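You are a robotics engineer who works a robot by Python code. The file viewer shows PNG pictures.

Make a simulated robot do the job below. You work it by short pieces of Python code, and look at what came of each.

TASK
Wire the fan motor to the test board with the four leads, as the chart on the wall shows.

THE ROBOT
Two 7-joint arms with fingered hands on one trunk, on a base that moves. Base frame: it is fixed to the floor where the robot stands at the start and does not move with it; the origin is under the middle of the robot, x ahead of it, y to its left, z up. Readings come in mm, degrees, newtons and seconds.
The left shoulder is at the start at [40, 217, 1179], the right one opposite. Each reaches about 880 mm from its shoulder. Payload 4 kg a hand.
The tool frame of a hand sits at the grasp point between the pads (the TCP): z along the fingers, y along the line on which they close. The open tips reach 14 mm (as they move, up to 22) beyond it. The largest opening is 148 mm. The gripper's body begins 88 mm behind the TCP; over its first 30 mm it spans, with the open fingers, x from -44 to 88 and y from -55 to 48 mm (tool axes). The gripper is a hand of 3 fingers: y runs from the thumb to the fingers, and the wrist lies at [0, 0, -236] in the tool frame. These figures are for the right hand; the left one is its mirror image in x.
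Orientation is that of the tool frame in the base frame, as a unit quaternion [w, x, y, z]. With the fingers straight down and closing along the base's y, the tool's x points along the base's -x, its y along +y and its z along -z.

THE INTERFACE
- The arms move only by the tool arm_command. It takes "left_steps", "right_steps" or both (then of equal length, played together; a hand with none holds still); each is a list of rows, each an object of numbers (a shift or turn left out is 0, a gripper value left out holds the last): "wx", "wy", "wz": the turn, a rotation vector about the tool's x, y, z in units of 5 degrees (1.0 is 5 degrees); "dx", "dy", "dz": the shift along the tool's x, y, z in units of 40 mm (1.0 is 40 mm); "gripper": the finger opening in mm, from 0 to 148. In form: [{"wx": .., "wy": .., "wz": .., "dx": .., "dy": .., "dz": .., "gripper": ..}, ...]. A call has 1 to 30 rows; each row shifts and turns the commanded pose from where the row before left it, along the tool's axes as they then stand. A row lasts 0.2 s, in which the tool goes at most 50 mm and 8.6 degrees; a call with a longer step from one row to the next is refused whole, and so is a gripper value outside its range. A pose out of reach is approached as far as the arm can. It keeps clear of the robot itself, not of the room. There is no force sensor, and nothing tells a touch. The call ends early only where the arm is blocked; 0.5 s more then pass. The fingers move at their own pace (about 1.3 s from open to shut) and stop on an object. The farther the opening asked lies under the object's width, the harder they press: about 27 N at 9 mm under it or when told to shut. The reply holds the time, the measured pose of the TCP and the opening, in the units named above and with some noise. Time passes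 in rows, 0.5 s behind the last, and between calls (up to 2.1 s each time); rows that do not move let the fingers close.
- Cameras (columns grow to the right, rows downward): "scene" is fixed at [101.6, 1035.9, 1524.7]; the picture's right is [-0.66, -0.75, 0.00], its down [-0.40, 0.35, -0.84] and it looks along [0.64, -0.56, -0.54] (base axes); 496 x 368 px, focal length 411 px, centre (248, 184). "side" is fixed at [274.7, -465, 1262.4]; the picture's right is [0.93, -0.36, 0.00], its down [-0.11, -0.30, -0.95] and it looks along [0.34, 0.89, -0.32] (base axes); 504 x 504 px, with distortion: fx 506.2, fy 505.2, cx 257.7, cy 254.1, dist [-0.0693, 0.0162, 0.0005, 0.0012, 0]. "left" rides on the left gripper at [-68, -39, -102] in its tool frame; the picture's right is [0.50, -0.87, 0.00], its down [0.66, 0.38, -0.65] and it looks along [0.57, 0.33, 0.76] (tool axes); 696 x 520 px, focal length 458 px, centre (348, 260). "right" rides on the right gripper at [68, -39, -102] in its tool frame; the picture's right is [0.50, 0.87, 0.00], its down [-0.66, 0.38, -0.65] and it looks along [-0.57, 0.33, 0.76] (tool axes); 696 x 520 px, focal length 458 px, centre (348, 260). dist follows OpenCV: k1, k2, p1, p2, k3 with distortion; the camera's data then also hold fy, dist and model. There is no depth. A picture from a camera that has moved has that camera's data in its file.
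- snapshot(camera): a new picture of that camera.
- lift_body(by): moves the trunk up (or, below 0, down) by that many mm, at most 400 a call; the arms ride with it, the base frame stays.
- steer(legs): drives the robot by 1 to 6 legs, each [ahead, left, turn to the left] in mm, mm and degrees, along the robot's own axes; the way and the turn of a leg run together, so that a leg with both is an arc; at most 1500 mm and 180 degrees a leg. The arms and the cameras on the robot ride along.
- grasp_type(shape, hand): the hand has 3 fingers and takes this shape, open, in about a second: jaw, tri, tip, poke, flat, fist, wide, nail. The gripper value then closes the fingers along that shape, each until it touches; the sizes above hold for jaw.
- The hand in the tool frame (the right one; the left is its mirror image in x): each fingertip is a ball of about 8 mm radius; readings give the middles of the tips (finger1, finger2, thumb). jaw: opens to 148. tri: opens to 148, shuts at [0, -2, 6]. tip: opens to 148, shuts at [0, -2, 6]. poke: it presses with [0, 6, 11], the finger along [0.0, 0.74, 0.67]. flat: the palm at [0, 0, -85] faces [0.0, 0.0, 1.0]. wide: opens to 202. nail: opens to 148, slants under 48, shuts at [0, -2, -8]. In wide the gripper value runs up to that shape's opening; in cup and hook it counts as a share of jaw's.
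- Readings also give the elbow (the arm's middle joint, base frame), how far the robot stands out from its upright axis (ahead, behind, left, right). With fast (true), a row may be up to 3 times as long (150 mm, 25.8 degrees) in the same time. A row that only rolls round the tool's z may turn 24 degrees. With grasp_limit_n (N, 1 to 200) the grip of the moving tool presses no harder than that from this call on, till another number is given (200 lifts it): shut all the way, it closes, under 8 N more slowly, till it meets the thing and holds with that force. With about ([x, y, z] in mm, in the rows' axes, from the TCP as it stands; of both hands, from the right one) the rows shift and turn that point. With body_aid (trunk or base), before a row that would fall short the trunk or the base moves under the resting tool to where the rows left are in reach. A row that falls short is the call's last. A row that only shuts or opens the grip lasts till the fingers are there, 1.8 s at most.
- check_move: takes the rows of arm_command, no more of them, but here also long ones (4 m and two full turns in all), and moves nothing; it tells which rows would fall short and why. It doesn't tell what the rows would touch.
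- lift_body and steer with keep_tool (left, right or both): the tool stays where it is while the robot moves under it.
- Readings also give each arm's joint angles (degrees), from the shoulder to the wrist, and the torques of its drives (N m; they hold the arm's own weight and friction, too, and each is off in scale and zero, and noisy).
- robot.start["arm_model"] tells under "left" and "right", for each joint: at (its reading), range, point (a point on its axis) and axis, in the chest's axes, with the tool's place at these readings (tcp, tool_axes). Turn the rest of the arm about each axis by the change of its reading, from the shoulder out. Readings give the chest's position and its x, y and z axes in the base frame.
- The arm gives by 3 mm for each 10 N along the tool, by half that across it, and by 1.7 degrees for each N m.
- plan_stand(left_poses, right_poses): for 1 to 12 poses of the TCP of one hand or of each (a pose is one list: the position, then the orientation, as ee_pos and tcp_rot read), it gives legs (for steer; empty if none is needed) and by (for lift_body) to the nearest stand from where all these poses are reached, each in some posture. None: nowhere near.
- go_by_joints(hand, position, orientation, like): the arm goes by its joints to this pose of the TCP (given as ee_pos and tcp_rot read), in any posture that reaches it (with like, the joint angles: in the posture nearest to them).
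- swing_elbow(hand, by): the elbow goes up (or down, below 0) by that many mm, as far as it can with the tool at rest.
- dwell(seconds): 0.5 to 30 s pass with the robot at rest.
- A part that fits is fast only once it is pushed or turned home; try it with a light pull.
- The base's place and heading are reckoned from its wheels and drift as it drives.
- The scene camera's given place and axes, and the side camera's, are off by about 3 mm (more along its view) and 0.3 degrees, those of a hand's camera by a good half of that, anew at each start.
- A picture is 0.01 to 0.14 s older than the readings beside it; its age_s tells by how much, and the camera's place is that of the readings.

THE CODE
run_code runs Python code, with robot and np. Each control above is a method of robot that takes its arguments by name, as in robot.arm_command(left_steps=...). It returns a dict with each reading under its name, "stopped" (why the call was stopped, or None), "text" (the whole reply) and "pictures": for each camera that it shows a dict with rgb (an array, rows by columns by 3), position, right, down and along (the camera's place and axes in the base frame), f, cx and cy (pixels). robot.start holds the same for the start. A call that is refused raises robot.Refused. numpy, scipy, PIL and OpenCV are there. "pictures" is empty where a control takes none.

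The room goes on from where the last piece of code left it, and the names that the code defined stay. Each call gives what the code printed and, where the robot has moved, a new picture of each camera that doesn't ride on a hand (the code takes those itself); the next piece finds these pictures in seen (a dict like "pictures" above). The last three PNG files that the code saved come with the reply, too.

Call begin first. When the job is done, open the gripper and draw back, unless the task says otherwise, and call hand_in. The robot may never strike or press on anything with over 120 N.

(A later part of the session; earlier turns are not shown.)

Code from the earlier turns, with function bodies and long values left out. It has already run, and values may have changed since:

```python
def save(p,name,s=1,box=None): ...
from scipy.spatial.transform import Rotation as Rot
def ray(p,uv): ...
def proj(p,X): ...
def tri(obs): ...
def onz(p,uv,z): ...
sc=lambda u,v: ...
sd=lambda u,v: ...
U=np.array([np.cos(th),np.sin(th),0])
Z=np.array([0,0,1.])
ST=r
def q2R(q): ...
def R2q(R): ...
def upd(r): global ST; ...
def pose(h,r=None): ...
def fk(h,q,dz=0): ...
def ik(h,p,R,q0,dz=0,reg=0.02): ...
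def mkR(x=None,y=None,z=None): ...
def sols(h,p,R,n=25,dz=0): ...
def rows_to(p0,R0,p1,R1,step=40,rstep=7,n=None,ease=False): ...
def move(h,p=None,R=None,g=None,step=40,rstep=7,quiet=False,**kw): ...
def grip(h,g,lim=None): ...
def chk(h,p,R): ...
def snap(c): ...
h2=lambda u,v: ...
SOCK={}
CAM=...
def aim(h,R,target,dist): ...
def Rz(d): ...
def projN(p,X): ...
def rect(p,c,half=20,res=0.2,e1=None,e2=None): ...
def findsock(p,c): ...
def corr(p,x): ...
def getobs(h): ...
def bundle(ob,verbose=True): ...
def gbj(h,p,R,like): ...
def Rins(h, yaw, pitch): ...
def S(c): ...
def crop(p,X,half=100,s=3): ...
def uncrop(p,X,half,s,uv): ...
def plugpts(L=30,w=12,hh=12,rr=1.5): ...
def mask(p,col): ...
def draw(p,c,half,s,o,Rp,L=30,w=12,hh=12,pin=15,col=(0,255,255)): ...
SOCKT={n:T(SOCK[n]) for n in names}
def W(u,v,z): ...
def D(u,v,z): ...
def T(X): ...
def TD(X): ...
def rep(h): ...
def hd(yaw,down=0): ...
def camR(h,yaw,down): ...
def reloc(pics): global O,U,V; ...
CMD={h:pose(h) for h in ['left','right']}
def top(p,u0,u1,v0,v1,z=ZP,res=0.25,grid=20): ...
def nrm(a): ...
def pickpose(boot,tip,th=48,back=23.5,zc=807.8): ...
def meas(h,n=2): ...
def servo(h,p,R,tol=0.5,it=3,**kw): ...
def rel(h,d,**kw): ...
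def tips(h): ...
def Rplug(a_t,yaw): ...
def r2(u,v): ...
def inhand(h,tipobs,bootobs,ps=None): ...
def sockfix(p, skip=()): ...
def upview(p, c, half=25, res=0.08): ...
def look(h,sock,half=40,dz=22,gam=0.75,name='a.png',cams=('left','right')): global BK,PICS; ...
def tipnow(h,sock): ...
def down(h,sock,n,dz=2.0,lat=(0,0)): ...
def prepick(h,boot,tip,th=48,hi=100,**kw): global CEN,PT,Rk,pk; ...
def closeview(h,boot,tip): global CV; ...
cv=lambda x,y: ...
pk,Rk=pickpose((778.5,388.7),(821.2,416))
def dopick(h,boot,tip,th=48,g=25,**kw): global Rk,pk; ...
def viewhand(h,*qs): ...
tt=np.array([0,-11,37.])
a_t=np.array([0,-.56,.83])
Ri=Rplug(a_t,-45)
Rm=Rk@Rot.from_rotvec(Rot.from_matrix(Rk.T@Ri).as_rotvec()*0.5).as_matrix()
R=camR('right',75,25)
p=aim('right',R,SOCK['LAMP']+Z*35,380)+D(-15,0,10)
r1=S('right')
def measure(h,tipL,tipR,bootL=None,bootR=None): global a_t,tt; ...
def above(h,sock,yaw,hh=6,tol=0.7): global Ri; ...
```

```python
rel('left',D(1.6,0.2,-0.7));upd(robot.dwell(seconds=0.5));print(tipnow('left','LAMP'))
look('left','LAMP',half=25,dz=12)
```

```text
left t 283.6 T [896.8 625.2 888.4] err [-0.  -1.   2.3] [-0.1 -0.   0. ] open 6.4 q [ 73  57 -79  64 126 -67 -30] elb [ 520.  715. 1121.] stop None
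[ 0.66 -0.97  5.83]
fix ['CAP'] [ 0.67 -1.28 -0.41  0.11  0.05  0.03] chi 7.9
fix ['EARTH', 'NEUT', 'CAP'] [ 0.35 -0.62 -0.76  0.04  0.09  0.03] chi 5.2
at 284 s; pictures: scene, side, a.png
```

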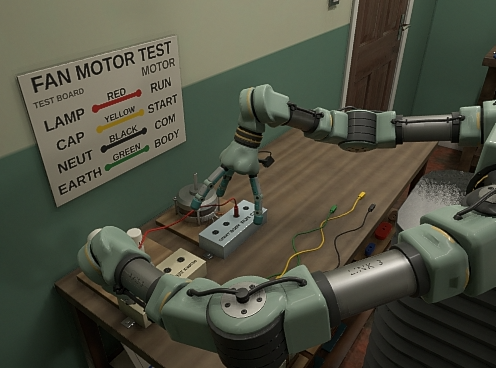

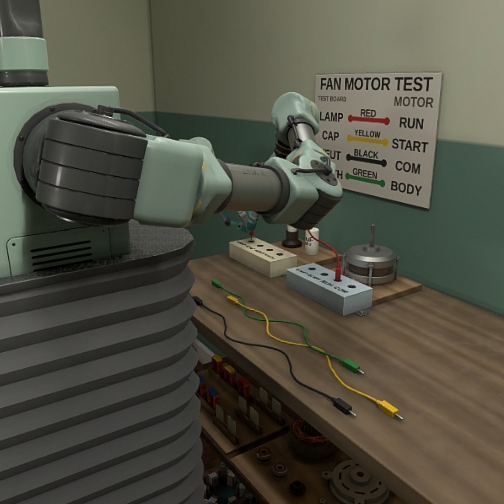

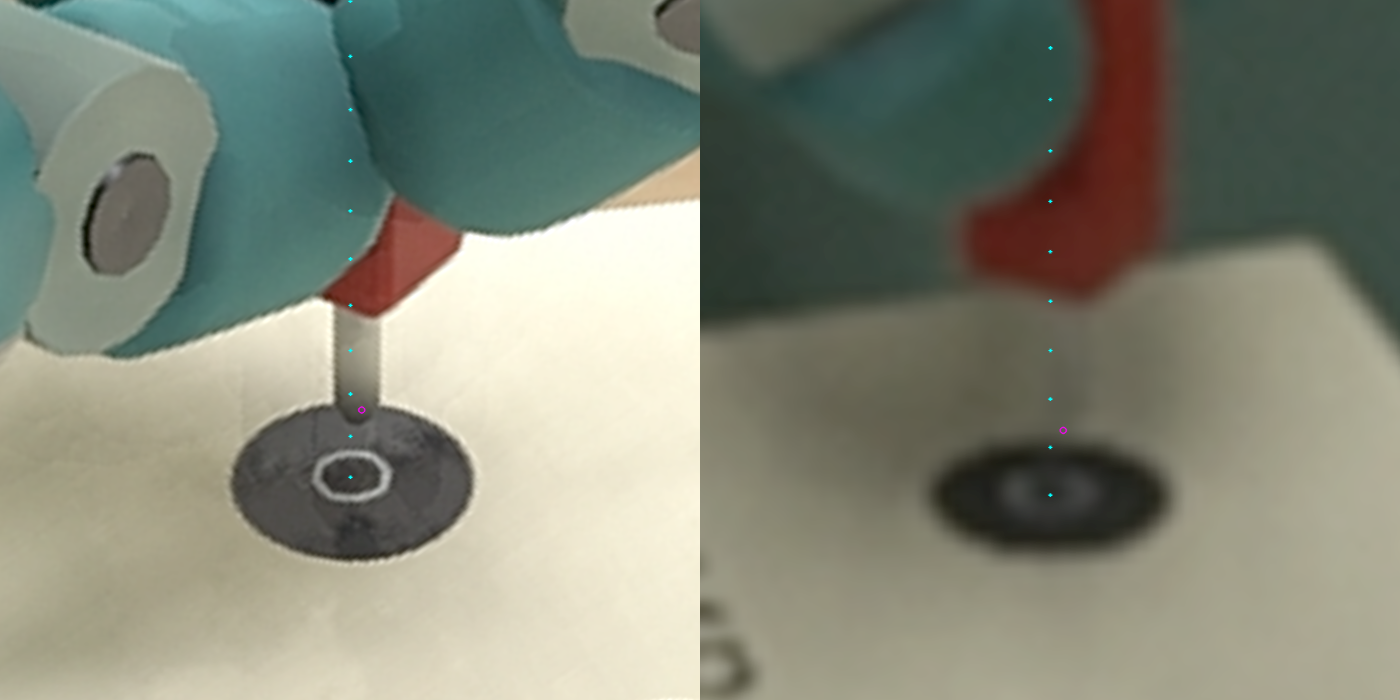

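```python
down('left','LAMP',4,2.0,(-0.5,0.3))
look('left','LAMP',half=25,dz=12)
```

```text
[ 0.55 -0.53  0.73] cmd [0.51 0.12 1.36] [15.28, 4.53, 6.64, 0.31, 0.38, 0.21, -0.08] [[-10.1, 3.3, 4.4], [10.2, 2.6, 5.6], [0.0, -5.4, 3.9]]
[ 0.06 -0.01  0.73] cmd [ 0.38  0.19 -0.64] [15.57, 3.67, 6.84, -0.19, 0.38, 0.27, -0.14] [[-10.1, 3.3, 4.4], [10.2, 2.6, 5.6], [0.0, -5.4, 3.9]]
[-0.04 -1.32 -1.57] cmd [ 0.26  0.27 -2.64] [14.78, 4.39, 6.45, 0.4, 0.39, 0.2, -0.03] [[-10.1, 3.3, 4.4], [10.2, 2.6, 5.6], [0.0, -5.4, 3.9]]
[ 0.39 -0.8  -3.37] cmd [ 0.13  0.34 -4.64] [14.1, 3.35, 6.36, -0.26, 0.38, 0.12, -0.13] [[-10.1, 3.3, 4.4], [10.2, 2.6, 5.6], [0.0, -5.4, 3.9]]
fix ['NEUT', 'CAP'] [ 0.2  -0.49 -0.58  0.07 -0.02  0.05] chi 2.7
fix ['EARTH', 'NEUT', 'CAP'] [ 0.32 -0.65 -0.74  0.04  0.08  0.03] chi 4.9
at 286 s; pictures: scene, side, a.png
```

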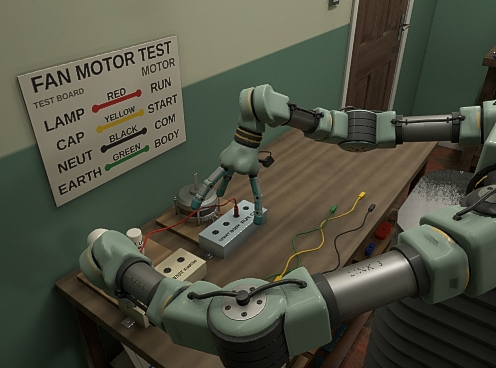

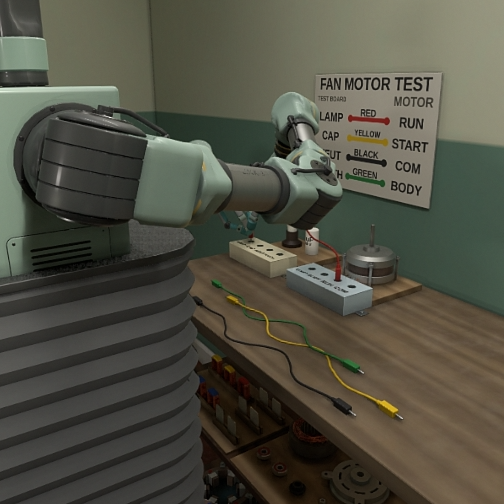

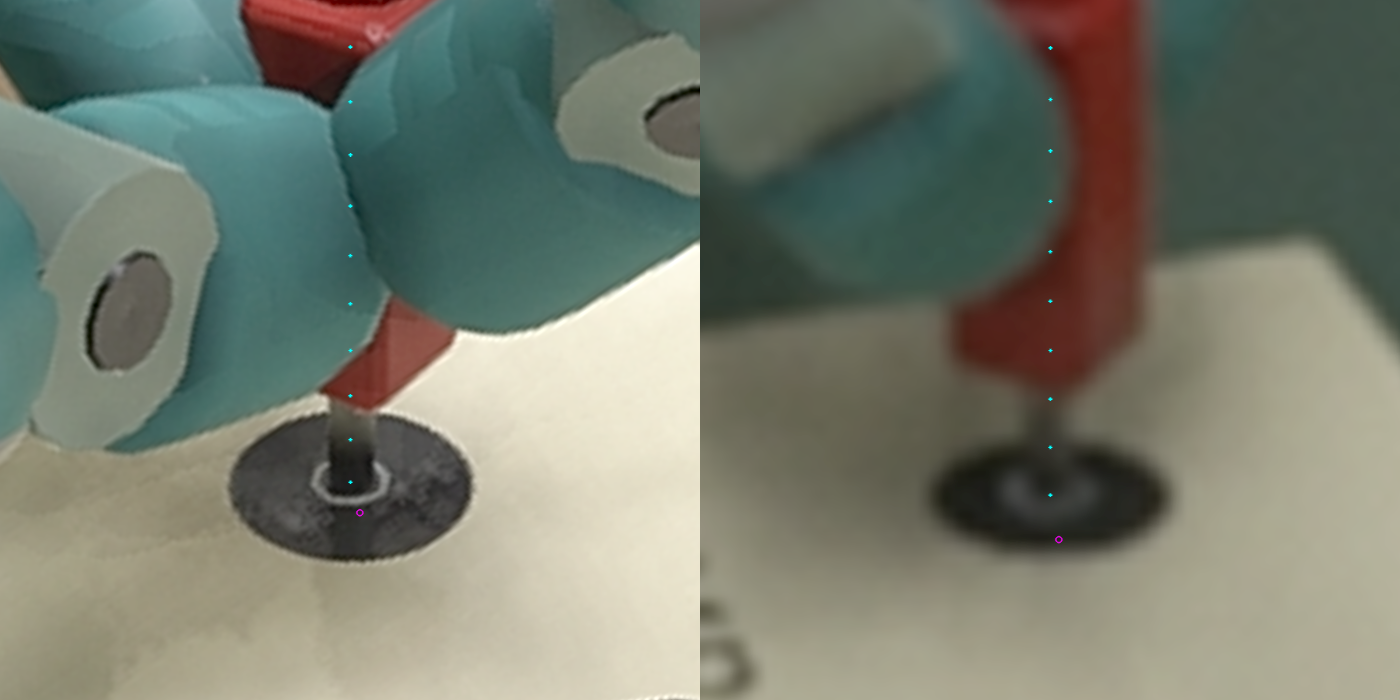

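```python
down('left','LAMP',7,2.0,(0,0))
look('left','LAMP',half=28,dz=16)
```

```text
[ 0.07 -0.29 -5.16] cmd [ 0.13  0.34 -6.64] [13.31, 3.11, 5.8, -0.15, 0.27, -0.04, -0.12] [[-10.1, 3.3, 4.4], [10.4, 2.4, 3.8], [0.0, -5.4, 3.9]]
[ 0.38 -1.35 -6.94] cmd [ 0.13  0.34 -8.64] [13.68, 3.03, 5.47, 0.08, 0.25, 0.07, -0.08] [[-10.1, 3.3, 4.4], [10.4, 2.4, 3.8], [0.0, -5.4, 3.9]]
[-0.08 -0.05 -7.06] cmd [  0.13   0.34 -10.64] [12.8, 3.83, 4.99, 0.55, 0.26, -0.16, -0.02] [[-10.1, 3.3, 4.4], [10.4, 2.4, 3.8], [0.0, -5.4, 3.9]]
[ 0.28 -0.78 -7.33] cmd [  0.13   0.34 -12.64] [11.87, 2.59, 4.87, 0.09, 0.17, -0.21, -0.16] [[-10.1, 3.3, 4.4], [10.4, 2.4, 3.8], [-0.2, -4.2, 3.3]]
[ 0.2  -1.58 -8.23] cmd [  0.13   0.34 -14.64] [10.76, 2.45, 4.24, -0.19, 0.0, -0.34, -0.14] [[-10.1, 3.3, 4.4], [10.4, 2.4, 3.8], [-0.4, -3.8, 2.7]]
[ 0.61 -0.51 -9.72] cmd [  0.13   0.34 -16.64] [9.95, 2.25, 3.64, -0.66, -0.14, -0.43, -0.18] [[-10.1, 3.3, 4.4], [10.4, 2.4, 3.8], [-0.4, -3.8, 2.7]]
[  0.02  -0.31 -10.28] cmd [  0.13   0.34 -18.64] [9.07, 2.6, 3.06, -0.75, -0.39, -0.55, -0.14] [[-10.9, 4.3, 4.3], [10.4, 2.4, 3.8], [-0.4, -3.8, 2.7]]
fix ['NEUT', 'CAP'] [ 1.26 -0.23 -0.67  0.05  0.04  0.01] chi 6.7
fix ['EARTH', 'NEUT', 'CAP'] [ 0.86 -0.78 -1.32 -0.03  0.14  0.09] chi 16.1
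at 291 s; pictures: scene, side, a.png
```

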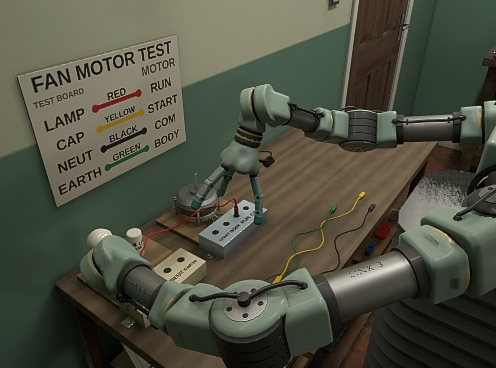

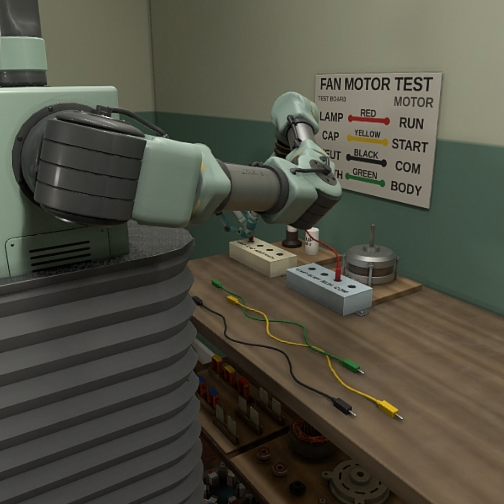

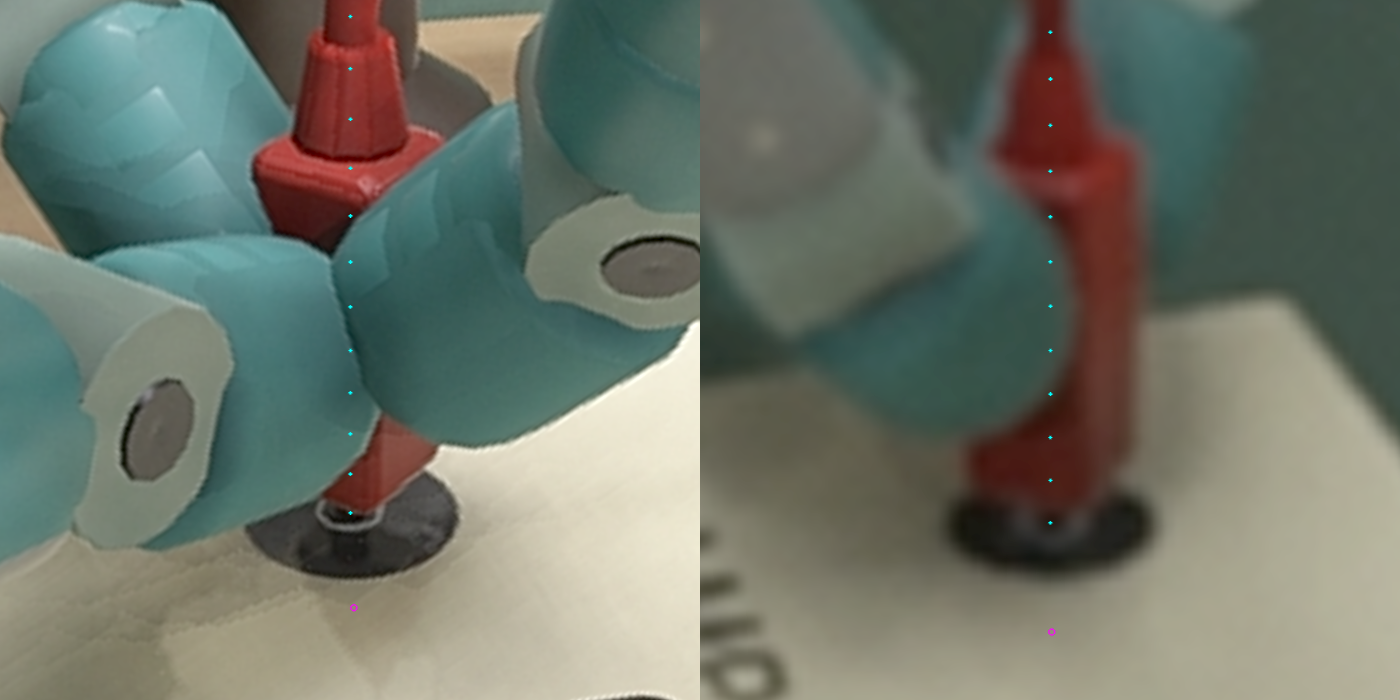

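```python
down('left','LAMP',3,2.0,(0,0))
look('left','LAMP',half=28,dz=16)
```

```text
[  0.97  -0.43 -14.03] cmd [  0.13   0.34 -20.64] [10.55, 3.11, 3.86, -0.01, -0.32, -0.21, -0.04] [[-10.9, 4.3, 4.3], [10.4, 2.4, 3.8], [-0.4, -3.8, 2.7]]
[  0.89  -0.48 -14.11] cmd [  0.13   0.34 -22.64] [9.24, 2.13, 3.09, -0.66, -0.31, -0.38, -0.16] [[-10.9, 4.3, 4.3], [10.4, 2.4, 3.8], [-0.4, -3.8, 2.7]]
[  0.89  -0.48 -14.21] cmd [  0.13   0.34 -24.64] [8.58, 1.84, 2.82, -0.86, -0.47, -0.4, -0.13] [[-10.9, 4.3, 4.3], [10.4, 2.4, 3.8], [-0.4, -3.8, 2.7]]
fix ['NEUT', 'CAP'] [ 0.22 -0.4  -0.79  0.07 -0.03  0.03] chi 3.3
fix ['EARTH', 'NEUT', 'CAP'] [ 1.   -0.71 -1.26 -0.04  0.16  0.1 ] chi 16.6
at 292 s; pictures: scene, side, a.png
```

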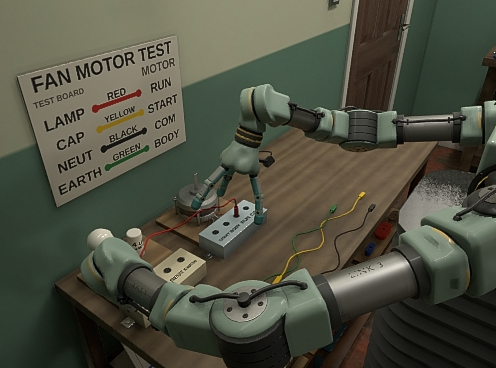

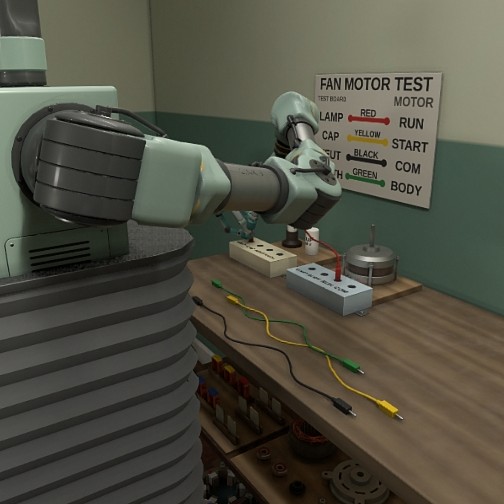

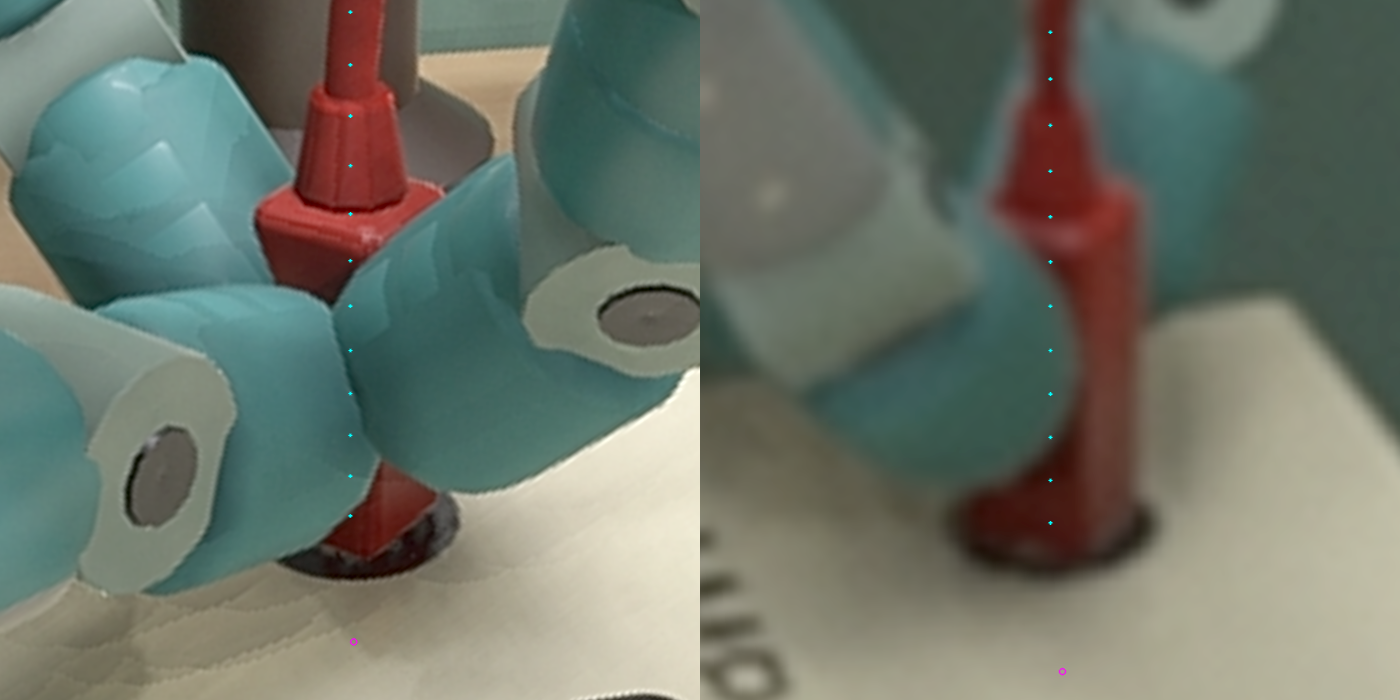

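```python
def release(h,sock,yaw,g=34):
    e=(pose(h)[0]-CMD[h][0])[2]
    rel(h,Z*max(0,e-2),quiet=True,step=4)
    grip(h,g);upd(robot.dwell(seconds=0.3))
    rel(h,-hd(yaw)*22+Z*8,step=5,quiet=True)
    rel(h,-hd(yaw)*25+Z*35,step=8)
down('left','LAMP',1,2.0,(0,0))
release('left','LAMP',-45)
grip('left',80)
look('left','LAMP',half=28,dz=16)
save(S('right')['rgb'][::-1,::-1],'b.png',2)
```

```text
[ -1.02  -0.11 -14.96] cmd [  0.13   0.34 -26.64] [6.32, 1.15, 1.18, -0.72, -0.73, -0.77, -0.15] [[-10.9, 4.3, 4.3], [10.1, 4.0, 4.0], [0.1, -3.2, 2.8]]
left open 34.1 [[-22.4, 12.4, 6.2], [21.7, 12.2, 5.9], [0.1, -22.1, 5.0]]
Traceback (most recent call last):
  File "code51", line 9, in <module>
    release('left','LAMP',-45)
    ~~~~~~~^^^^^^^^^^^^^^^^^^^
  File "code51", line 5, in release
    grip(h,g);upd(robot.dwell(seconds=0.3))
                  ~~~~~~~~~~~^^^^^^^^^^^^^
Refused: 0.3 is not a number from 0.5 to 30
at 295 s; pictures: scene, side
```

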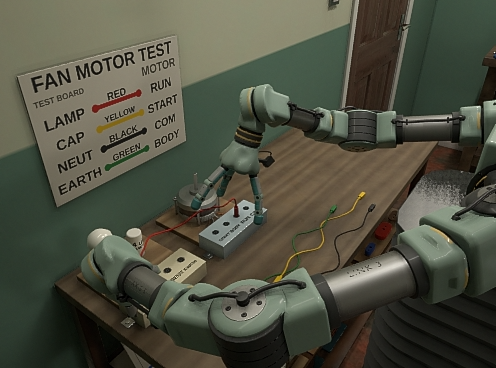

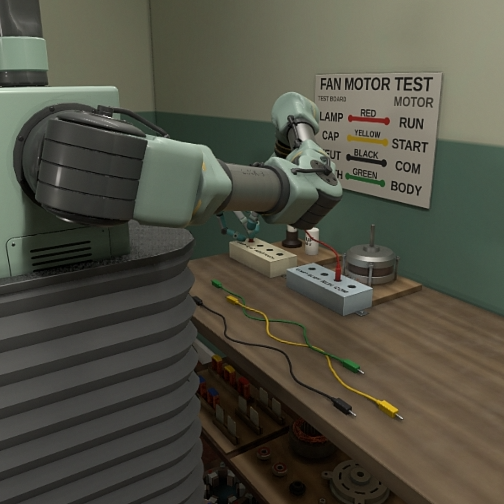

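```python
def release(h,sock,yaw,g=34):
    e=(pose(h)[0]-CMD[h][0])[2]
    rel(h,Z*max(0,e-2),quiet=True,step=4)
    grip(h,g);upd(robot.dwell(seconds=0.5))
    rel(h,-hd(yaw)*22+Z*8,step=5,quiet=True)
    rel(h,-hd(yaw)*25+Z*35,step=8)
rel('left',-hd(-45)*22+Z*8,step=5,quiet=True);rel('left',-hd(-45)*25+Z*35,step=8)
grip('left',80)
look('left','LAMP',half=28,dz=16)
save(S('right')['rgb'][::-1,::-1],'b.png',2)
```

```text
left t 298.8 T [863.2 657.7 909.6] err [ 0.1 -2.1  0.9] [-0.1 -0.3 -0. ] open 33.6 q [ 72  64 -76  70 128 -70 -30] elb [ 485.  743. 1132.] stop None
left open 79.3 [[-41.4, 23.8, 5.5], [40.5, 23.5, 5.9], [0.3, -47.1, 5.1]]
fix ['NEUT', 'CAP'] [ 0.76 -0.52 -1.31  0.15 -0.04  0.05] chi 11.7
fix ['EARTH', 'NEUT', 'CAP'] [-0.02 -0.57 -0.79  0.01  0.    0.03] chi 4.0
at 300 s; pictures: scene, side, a.png, b.png
```

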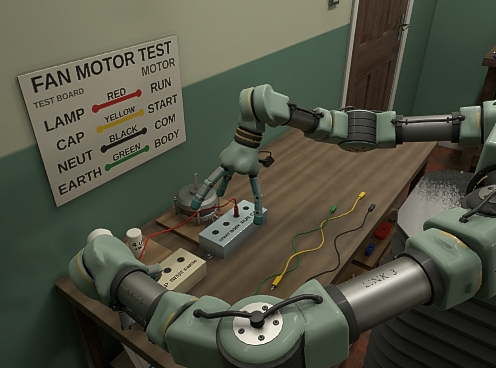

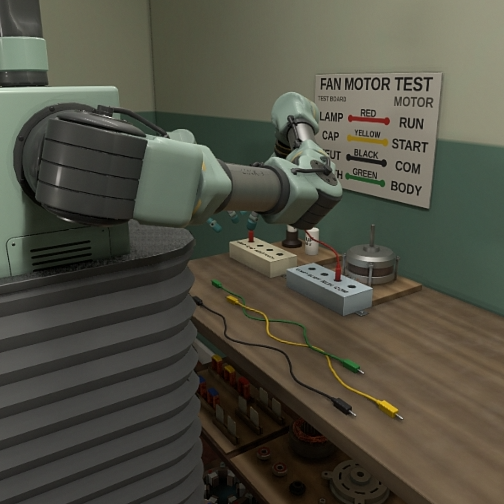

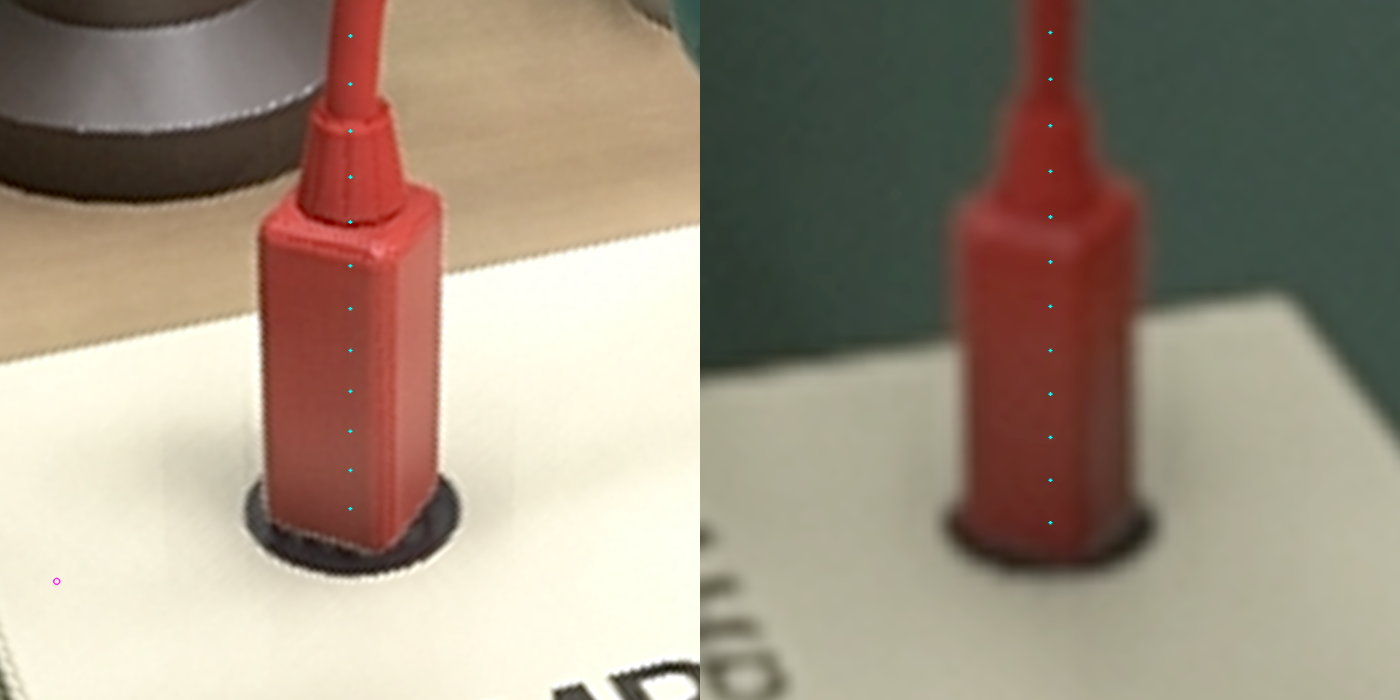

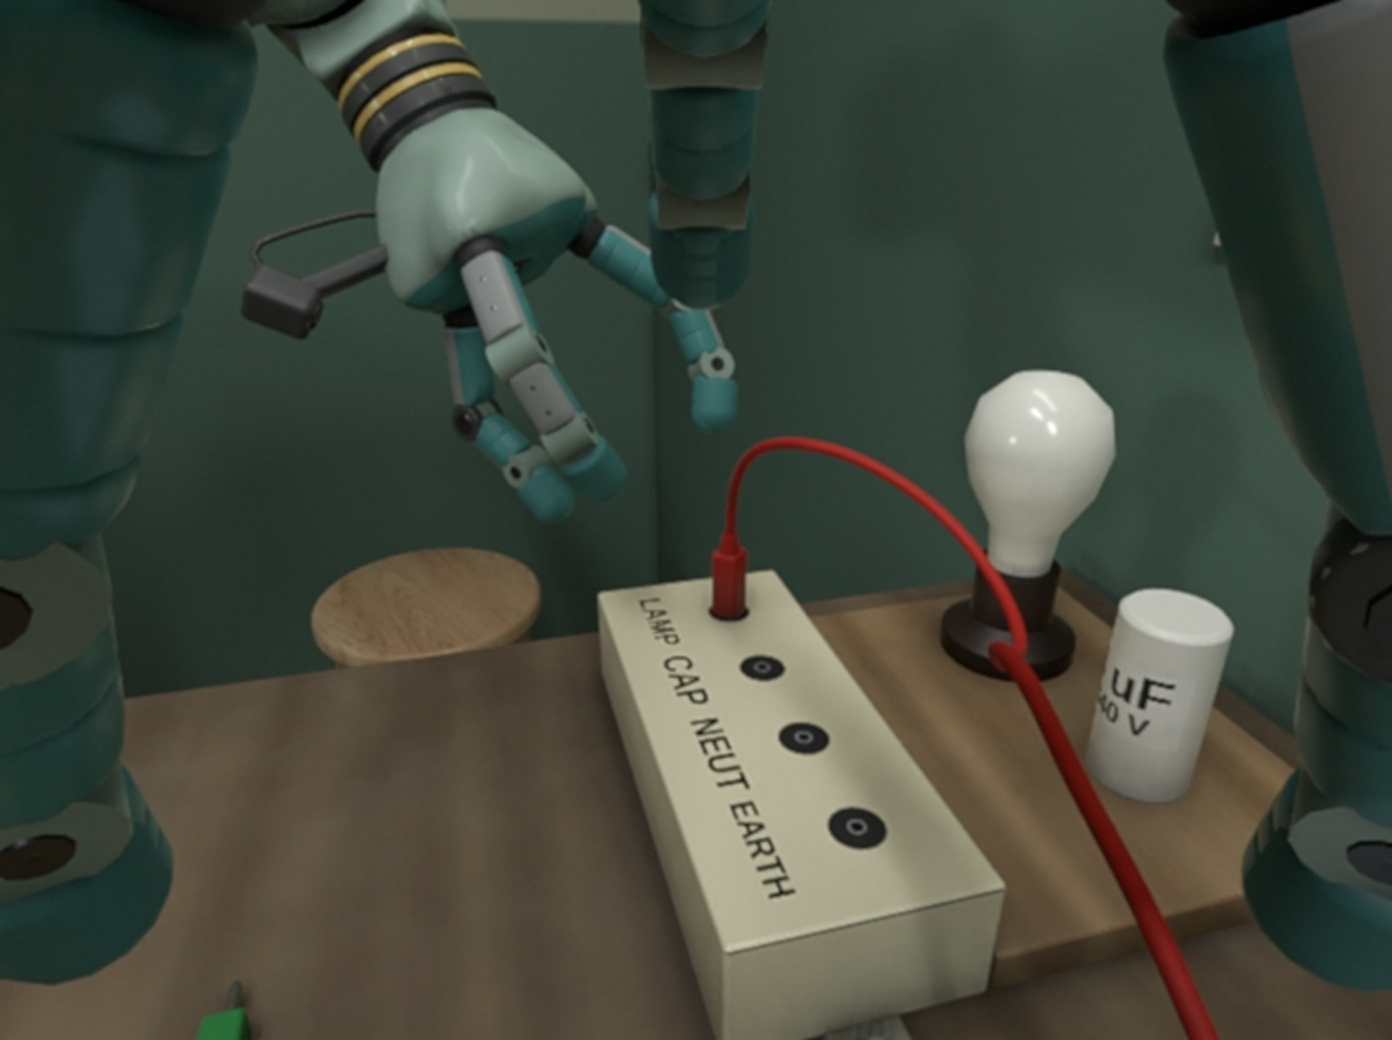

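```python
move('left',W(800,680,1020),step=25)
move('right',W(740,200,1040),camR('right',40,50))
R=camR('right',0,68);move('right',aim('right',R,W(700,30,805),330),R);upd(robot.dwell(seconds=0.5));t1=S('right')
save(top(t1,590,820,-140,200),'a.png')
```

```text
left t 301.6 T [ 798.7  678.8 1021.8] err [-1.3 -1.2  1.8] [-0.1 -0.3 -0. ] open 79.3 q [ 82  76 -73  83 133 -85 -16] elb [ 424.  773. 1177.] stop None
right t 303.7 T [ 740.6  200.2 1040.8] err [0.6 0.2 0.8] [ 0.2 -0.1 -0.3] open 147.4 q [  94   14  -79   95  140 -127   27] elb [ 667.  -65. 1219.] stop None
right t 305.7 T [618.5  30.3 988.9] err [ 0.6  0.5 -0.3] [-0.2  0.2 -0.1] open 147.4 q [  96   43  -92  119  151 -116   55] elb [ 594. -229. 1214.] stop None
at 306 s; pictures: scene, side, a.png
```

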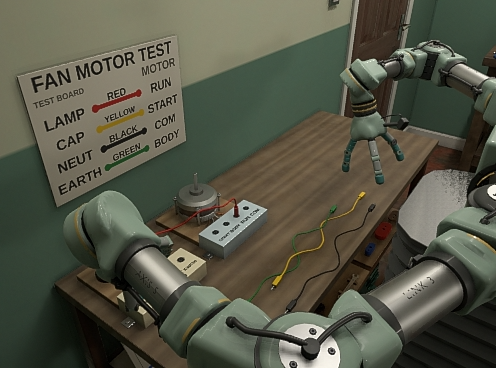

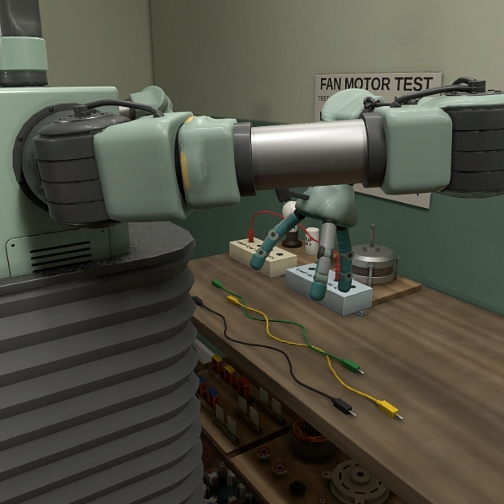

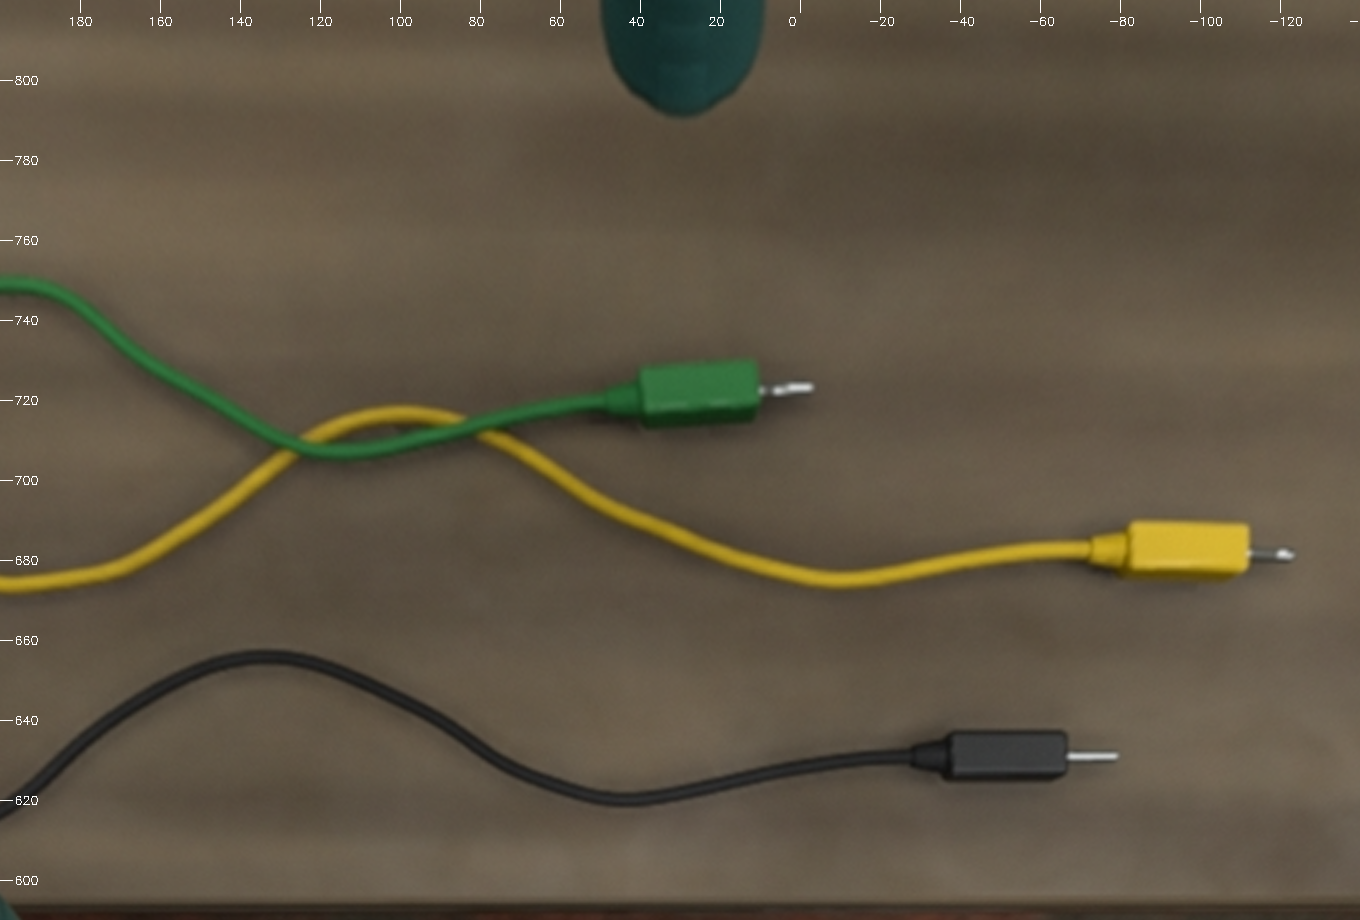

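```python
pk,Rk=pickpose((718.5,49),(722,-3.3),th=35,back=20,zc=813)
move('right',pk+Z*100,Rk,g=30)
move('right',pk+Z*22,Rk,step=20)
servo('right',pk+Z*8,Rk,tol=1,it=2)
rel('right',-Z*7,step=3);print(tips('right'))
q0=S('right')
move('right',CMD['right'][0]+U*38,Rz(8)@CMD['right'][1],step=4);print(tips('right'))
rel('right',-U*5,step=4,quiet=True)
rel('right',Z*30,step=8);upd(robot.dwell(seconds=0.5))
q=closeview('right',(745,49),(755,-2));save(np.hstack([q0['rgb'],q['rgb']]),'b.png')
```

```text
right t 308.2 T [719.6  27.8 922.3] err [-0.3  0.1 -0.2] [-0.   0.2 -0. ] open 38.3 q [  95   20 -109  106  136 -136   44] elb [ 662. -101. 1201.] stop None
right t 310.0 T [720.6  26.8 845. ] err [ 0.6 -1.   0.5] [-0.   0.2  0.1] open 30.4 q [  84   19 -108  102  125 -135   42] elb [ 658.  -98. 1131.] stop None
servo right 1 res [-0.63  0.2   0.7 ] [-0.06  0.24  0.2 ] q [  82   19 -108  101  123 -134   42] elb [ 658.  -98. 1120.]
right t 313.6 T [719.3  28.5 824.6] err [-0.1 -0.2  1.5] [-0.1  0.4  0.3] open 30.4 q [  81   19 -108  100  122 -134   41] elb [ 654.  -95. 1116.] stop None
[[699.65  33.74 813.57]
 [739.    34.44 812.89]
 [720.99   5.3  833.08]]
right t 316.1 T [757.5  27.5 822.9] err [ 0.2 -1.2 -0.2] [ 0.   0.4 -0. ] open 30.4 q [  78   19 -104   96  115 -136   29] elb [ 650.  -97. 1100.] stop None
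[[737.36  30.11 811.87]
 [776.25  36.08 811.23]
 [762.31   4.73 831.31]]
right t 318.3 T [754.8  28.9 853.3] err [2.4 0.3 0.2] [ 0.   0.3 -0.1] open 30.4 q [  83   20 -105  100  120 -137   32] elb [ 657. -102. 1130.] stop None
at 319 s; pictures: scene, side, a.png, b.png
```

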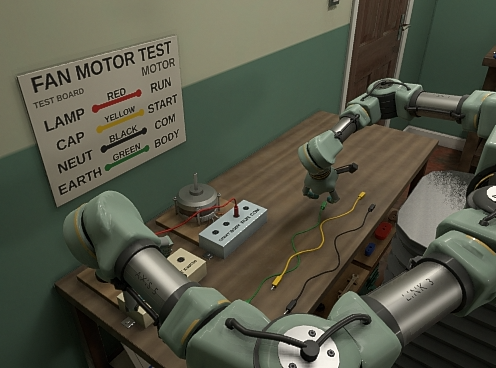

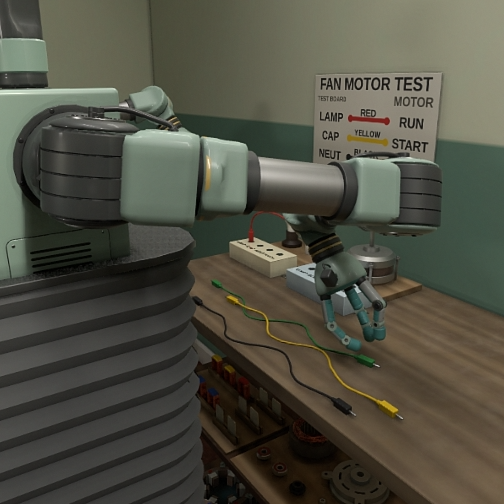

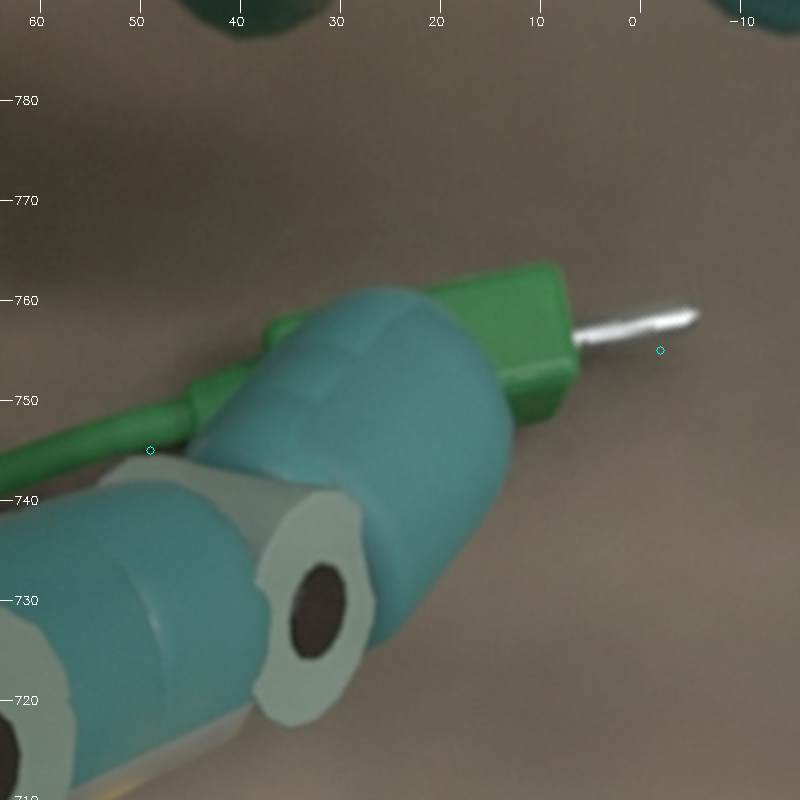

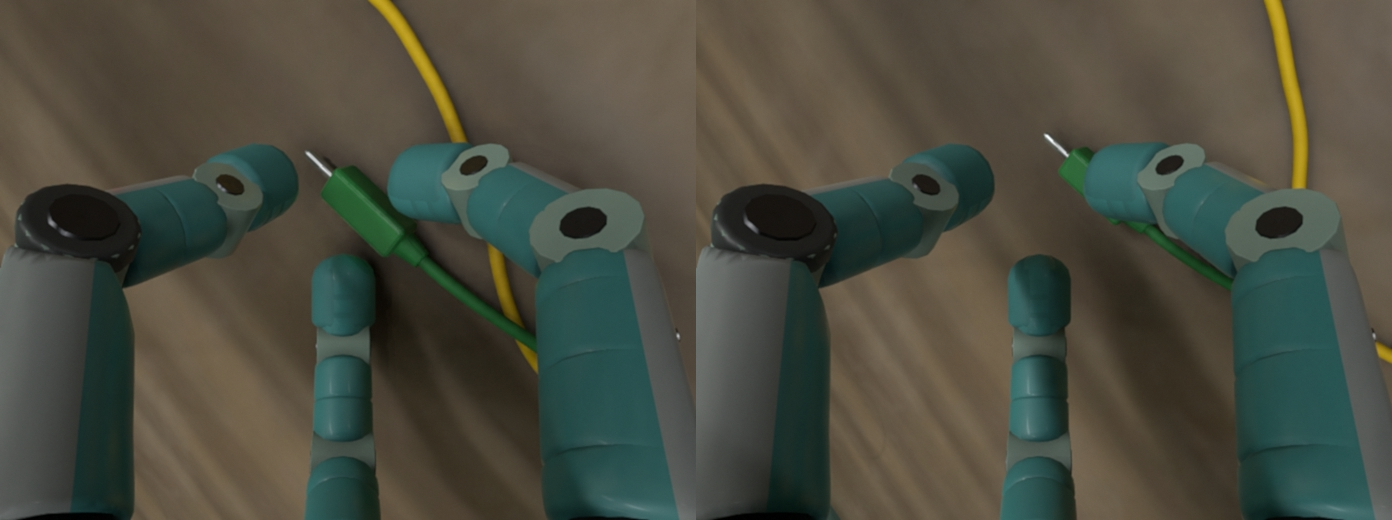

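```python
def dopick(h,boot,tip,th=46,g=25,**kw):
    global pk,Rk
    pk,Rk=pickpose(boot,tip,th,**kw)
    grip(h,g,200);upd(robot.dwell(seconds=0.5))
    pm,Rm=meas(h,1);move(h,CMD[h][0]+(pk+Z*16-pm),Rk@Rm.T@CMD[h][1],step=6,rstep=3,quiet=True)
    pm,Rm=meas(h,1);move(h,CMD[h][0]+(pk+Z*9-pm),Rk@Rm.T@CMD[h][1],step=6,quiet=True)
    servo(h,pk+Z*7,Rk,tol=1.0,it=2)
    t0=ST[h+'_joint torques'][0]
    for i in range(7):
        pm=pose(h)[0];e=pk-pm;e[2]=0
        if t0-ST[h+'_joint torques'][0]>3.5 or pm[2]<pk[2]-1.5: break
        rel(h,-Z*min(2.5,max(1.5,pm[2]-pk[2]))+0.5*e,quiet=True);print(TD(pose(h)[0]-pk),tips(h)[:2,2],ST[h+'_joint torques'])
    q0=S(h)
    grip(h,0,4);upd(robot.dwell(seconds=0.5));print(TD(pose(h)[0]-pk),tips(h)[:,2],ST[h+'_joint torques'])
    for i in range(4):
        if t0-ST[h+'_joint torques'][0]>4 : break
        rel(h,-Z*1.5,quiet=True);print(TD(pose(h)[0]-pk),tips(h)[:,2],ST[h+'_fingertips'],ST[h+'_joint torques'])
    grip(h,0,200);print(TD(pose(h)[0]-pk),tips(h)[:,2],ST[h+'_joint torques'])
    rel(h,Z*16,step=4,quiet=True);rel(h,Z*25,step=10);print(ST[h+'_fingertips'])
    viewhand(h,q0,S(h))
dopick('right',cv(190,410),cv(700,317))
```

```text
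right open 25.4 [[15.6, 9.3, 4.9], [-16.1, 9.0, 4.9], [0.7, -19.3, 5.4]]
servo right 1 res [-0.71 -1.14  1.83] [-0.23 -0.27 -0.45] q [  82   11 -115   92  122 -140   40] elb [ 664.  -48. 1117.]
[-0.96  0.05  5.68] [811.97 812.66] [15.44, -2.25, 5.53, 0.6, -0.33, -0.38, -0.18]
[-2.22  0.33  2.28] [808.61 809.21] [15.23, -2.41, 5.43, 0.63, -0.34, -0.38, -0.15]
[-0.29  0.72  2.98] [810.19 809.89] [14.58, -2.27, 5.36, 0.5, -0.5, -0.3, -0.14]
[ 1.52  1.02 -0.02] [808.19 808.88] [13.55, -0.89, 3.88, 0.5, -0.32, 0.0, -0.11]
[ 1.45  1.14 -0.32] [807.87 808.6 ] [10.51, -0.83, 3.85, 0.54, -0.16, 0.73, -0.1]
right open 6.9 [[12.0, 4.2, 5.7], [-11.4, 3.8, 5.7], [0.0, -8.9, 5.3]]
[ 0.89  0.96 -2.62] [808.11 808.44 817.89] [13.61, -1.45, 4.27, 1.1, 0.1, 0.13, -0.09]
[ 0.91  1.06 -2.72] [807.98 808.37 817.8 ] [[12.0, 4.2, 5.7], [-11.4, 3.8, 5.7], [0.0, -8.9, 5.3]] [12.46, -0.64, 3.94, 0.29, -0.02, 0.33, -0.16]
[ 0.07  0.94 -3.22] [808.68 808.75 817.37] [[12.0, 3.5, 4.7], [-11.0, 1.8, 6.5], [0.7, -9.2, 5.5]] [11.5, -2.06, 3.77, 0.93, -0.01, 0.52, -0.14]
right open 6.9 [[10.8, 1.6, 4.6], [-10.2, 2.0, 5.4], [0.3, -7.9, 3.8]]
[ 0.66  0.4  -2.62] [810.73 809.98 818.22] [11.66, -2.49, 4.3, 0.95, 0.14, 1.02, -0.04]
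right t 337.2 T [753.2  29.1 852.7] err [ 2.2 -0.8  0.3] [ 0.1  0.1 -0.2] open 5.1 q [  86   12 -115   95  126 -140   41] elb [ 667.  -55. 1145.] stop None
[[11.3, 3.0, 4.9], [-10.2, 2.0, 5.4], [0.4, -2.0, 1.8]]
at 337 s; pictures: scene, side, a.png
```

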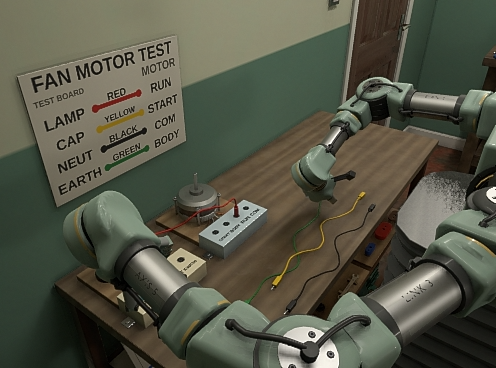

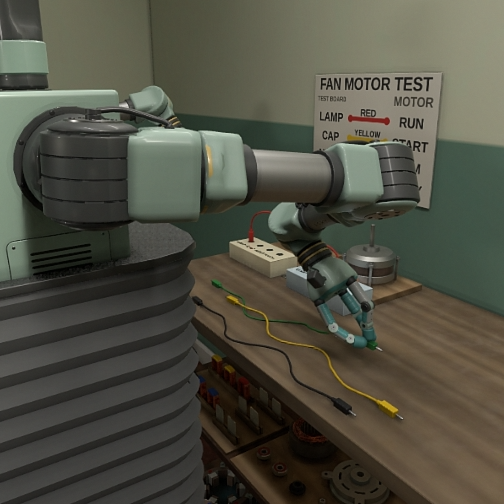

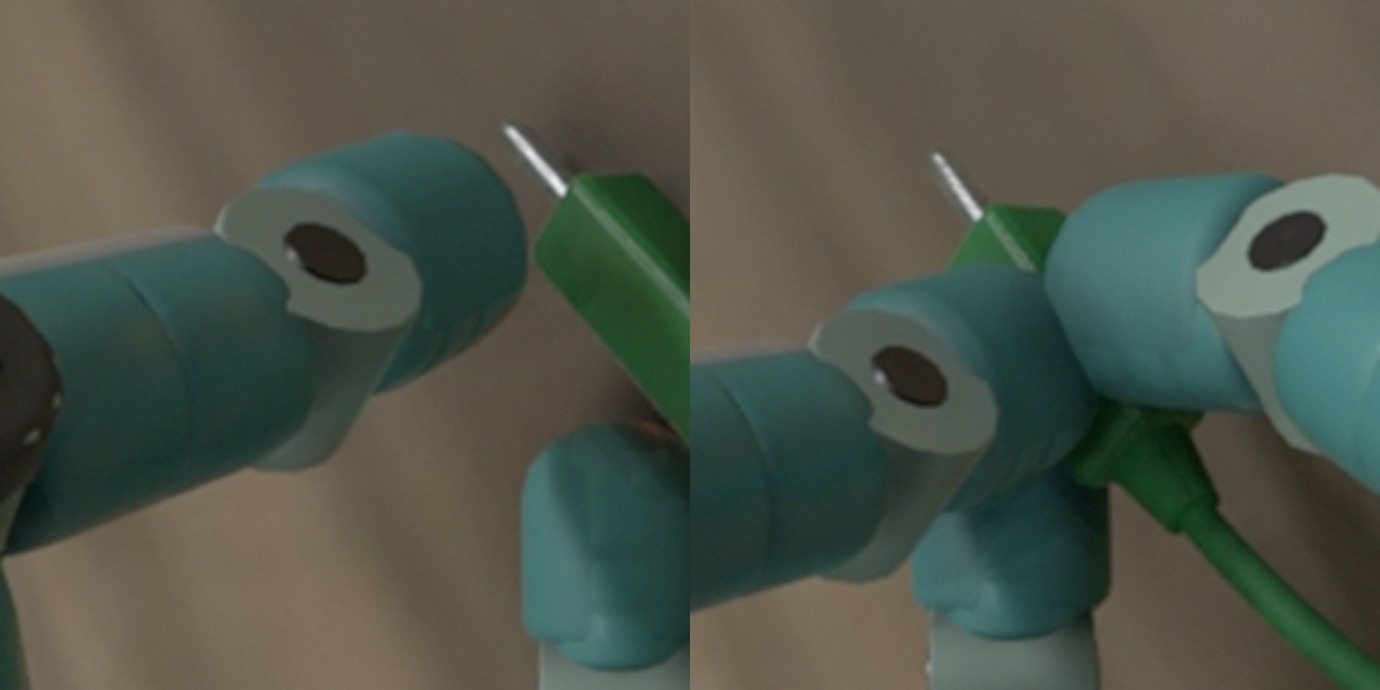

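```python
def handspheres(h,p,R,g,arm=True):
    r=(g+16)/2;L=[]
    for az in (30,150,-90):
        e=np.array([np.cos(np.radians(az)),np.sin(np.radians(az)),0]);k=np.array([0,0,1.])
        pts=[e*r+k*6,e*(37+(r-20)*.7)+k*(-6-(r-20)*.13),e*(52+(r-20)*.25)-k*33,e*38-k*85]
        for a,b in zip(pts[:-1],pts[1:]):
            for t in (0,.33,.66): L.append((a+(b-a)*t,9.5,'f%d'%az))
    for z,rr in [(-115,48),(-145,42),(-185,38),(-236,50)]: L.append((np.array([0,0,z]),rr,'body'))
    c=CAM[h][0];L.append((c-CAM[h][1]*15,22,'cam'))
    out=[(p+R@x,rr,n) for x,rr,n in L]
    if arm:
        q,e=ik(h,p,R,ST[h+'_joint angles'])
        if e>1: print('ik fail',h,e)
        pp=fk(h,q)[2]
        for t in np.linspace(0,1,6): out.append((pp[5]+(pp[3]-pp[5])*t,55+20*t,'fore'))
    return out
PLUGS=['RUN','LAMP']
def envd(X):
    u,v,z=T(X);o={}
    def cyl(cu,cv,r,zt): 
        a=np.hypot(u-cu,v-cv)-r;b=z-zt
        return np.hypot(max(a,0),max(b,0)) if max(a,b)>0 else max(a,b)
    def box(u0,u1,v0,v1,zt): return np.linalg.norm([max(u0-u,u-u1,0),max(v0-v,v-v1,0),max(z-zt,0)])
    o['table']=box(596,1110,-680,700,799.5);o['box1']=box(846,930,186,386,844.2);o['box2']=box(846,930,451,651,844.2)
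    o['motor']=cyl(1026,286,66,905);o['shaft']=cyl(1026,286,6,952);o['bulb']=cyl(1031,600,31,955);o['cap']=cyl(1031,510,18,888);o['wall']=1115-u
    for n in PLUGS: o[n]=cyl(*SOCKT[n][:2],7,882)
    return o
def clear(h,p,R,g,other=None):
    A=handspheres(h,p,R,g);res={}
    for X,r,n in A:
        for k,d in envd(X).items():
            if d-r<res.get(k,(1e9,))[0]: res[k]=(round(float(d-r),1),n)
    if other is not None:
        Bs=handspheres(*other);res['other']=min((round(float(np.linalg.norm(X-Y)-r-s),1),n+'/'+m) for X,r,n in A for Y,s,m in Bs)
    print(h,T(p).round(),{k:v for k,v in res.items() if v[0]<60})
tt=np.array([0,-11,38.]);a_t=nrm([0,-.54,.84])
for yaw in [20,0,-15,-30]:
    Ri=Rplug(a_t,yaw);pi=SOCK['BODY']-Z*14-Ri@tt;print(yaw,ik('right',pi,Ri,[70,10,-65,90,80,-90,80])[0].round());clear('right',pi,Ri,16)
Ri=Rplug(a_t,-15);pi=SOCK['BODY']+Z*10-Ri@tt
for yaw,dn,ds in [(-95,30,360),(-100,28,380),(-105,28,380),(-95,25,400)]:
    R=camR('left',yaw,dn);clear('left',aim('left',R,SOCK['BODY']+Z*20,ds),R,100,('right',pi,Ri,16))
```

```text
20 [ 67.   2. -75.  75.  66. -90.  77.]
right [892. 304. 868.] {'table': (45.2, 'f-90'), 'box1': (0.5, 'f-90'), 'motor': (37.6, 'f150'), 'RUN': (2.8, 'f150')}
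0 [  68.   -5.  -76.   69.   65. -102.  102.]
right [891. 308. 868.] {'table': (45.2, 'f-90'), 'box1': (0.5, 'f-90'), 'motor': (47.8, 'f150'), 'RUN': (-1.0, 'f150')}
-15 [  69.  -12.  -76.   59.   65. -109.  116.]
right [892. 311. 868.] {'table': (45.2, 'f-90'), 'box1': (0.5, 'f-90'), 'motor': (50.4, 'f30'), 'RUN': (1.6, 'f150')}
-30 [  73.  -20.  -80.   43.   70. -109.  127.]
right [893. 314. 868.] {'table': (45.2, 'f-90'), 'box1': (0.5, 'f-90'), 'motor': (42.9, 'f30'), 'RUN': (7.9, 'f150')}
left [921. 511. 974.] {'bulb': (42.5, 'f-90')}
ik fail left 24.801788204328673
left [942. 530. 976.] {'bulb': (21.1, 'f-90')}
ik fail left 43.72106989365084
left [961. 526. 976.] {'bulb': (22.3, 'f-90')}
ik fail left 16.163345259813862
left [925. 556. 973.] {'bulb': (15.0, 'f-90')}
at 337 s; pictures: none, as the robot has not moved
```

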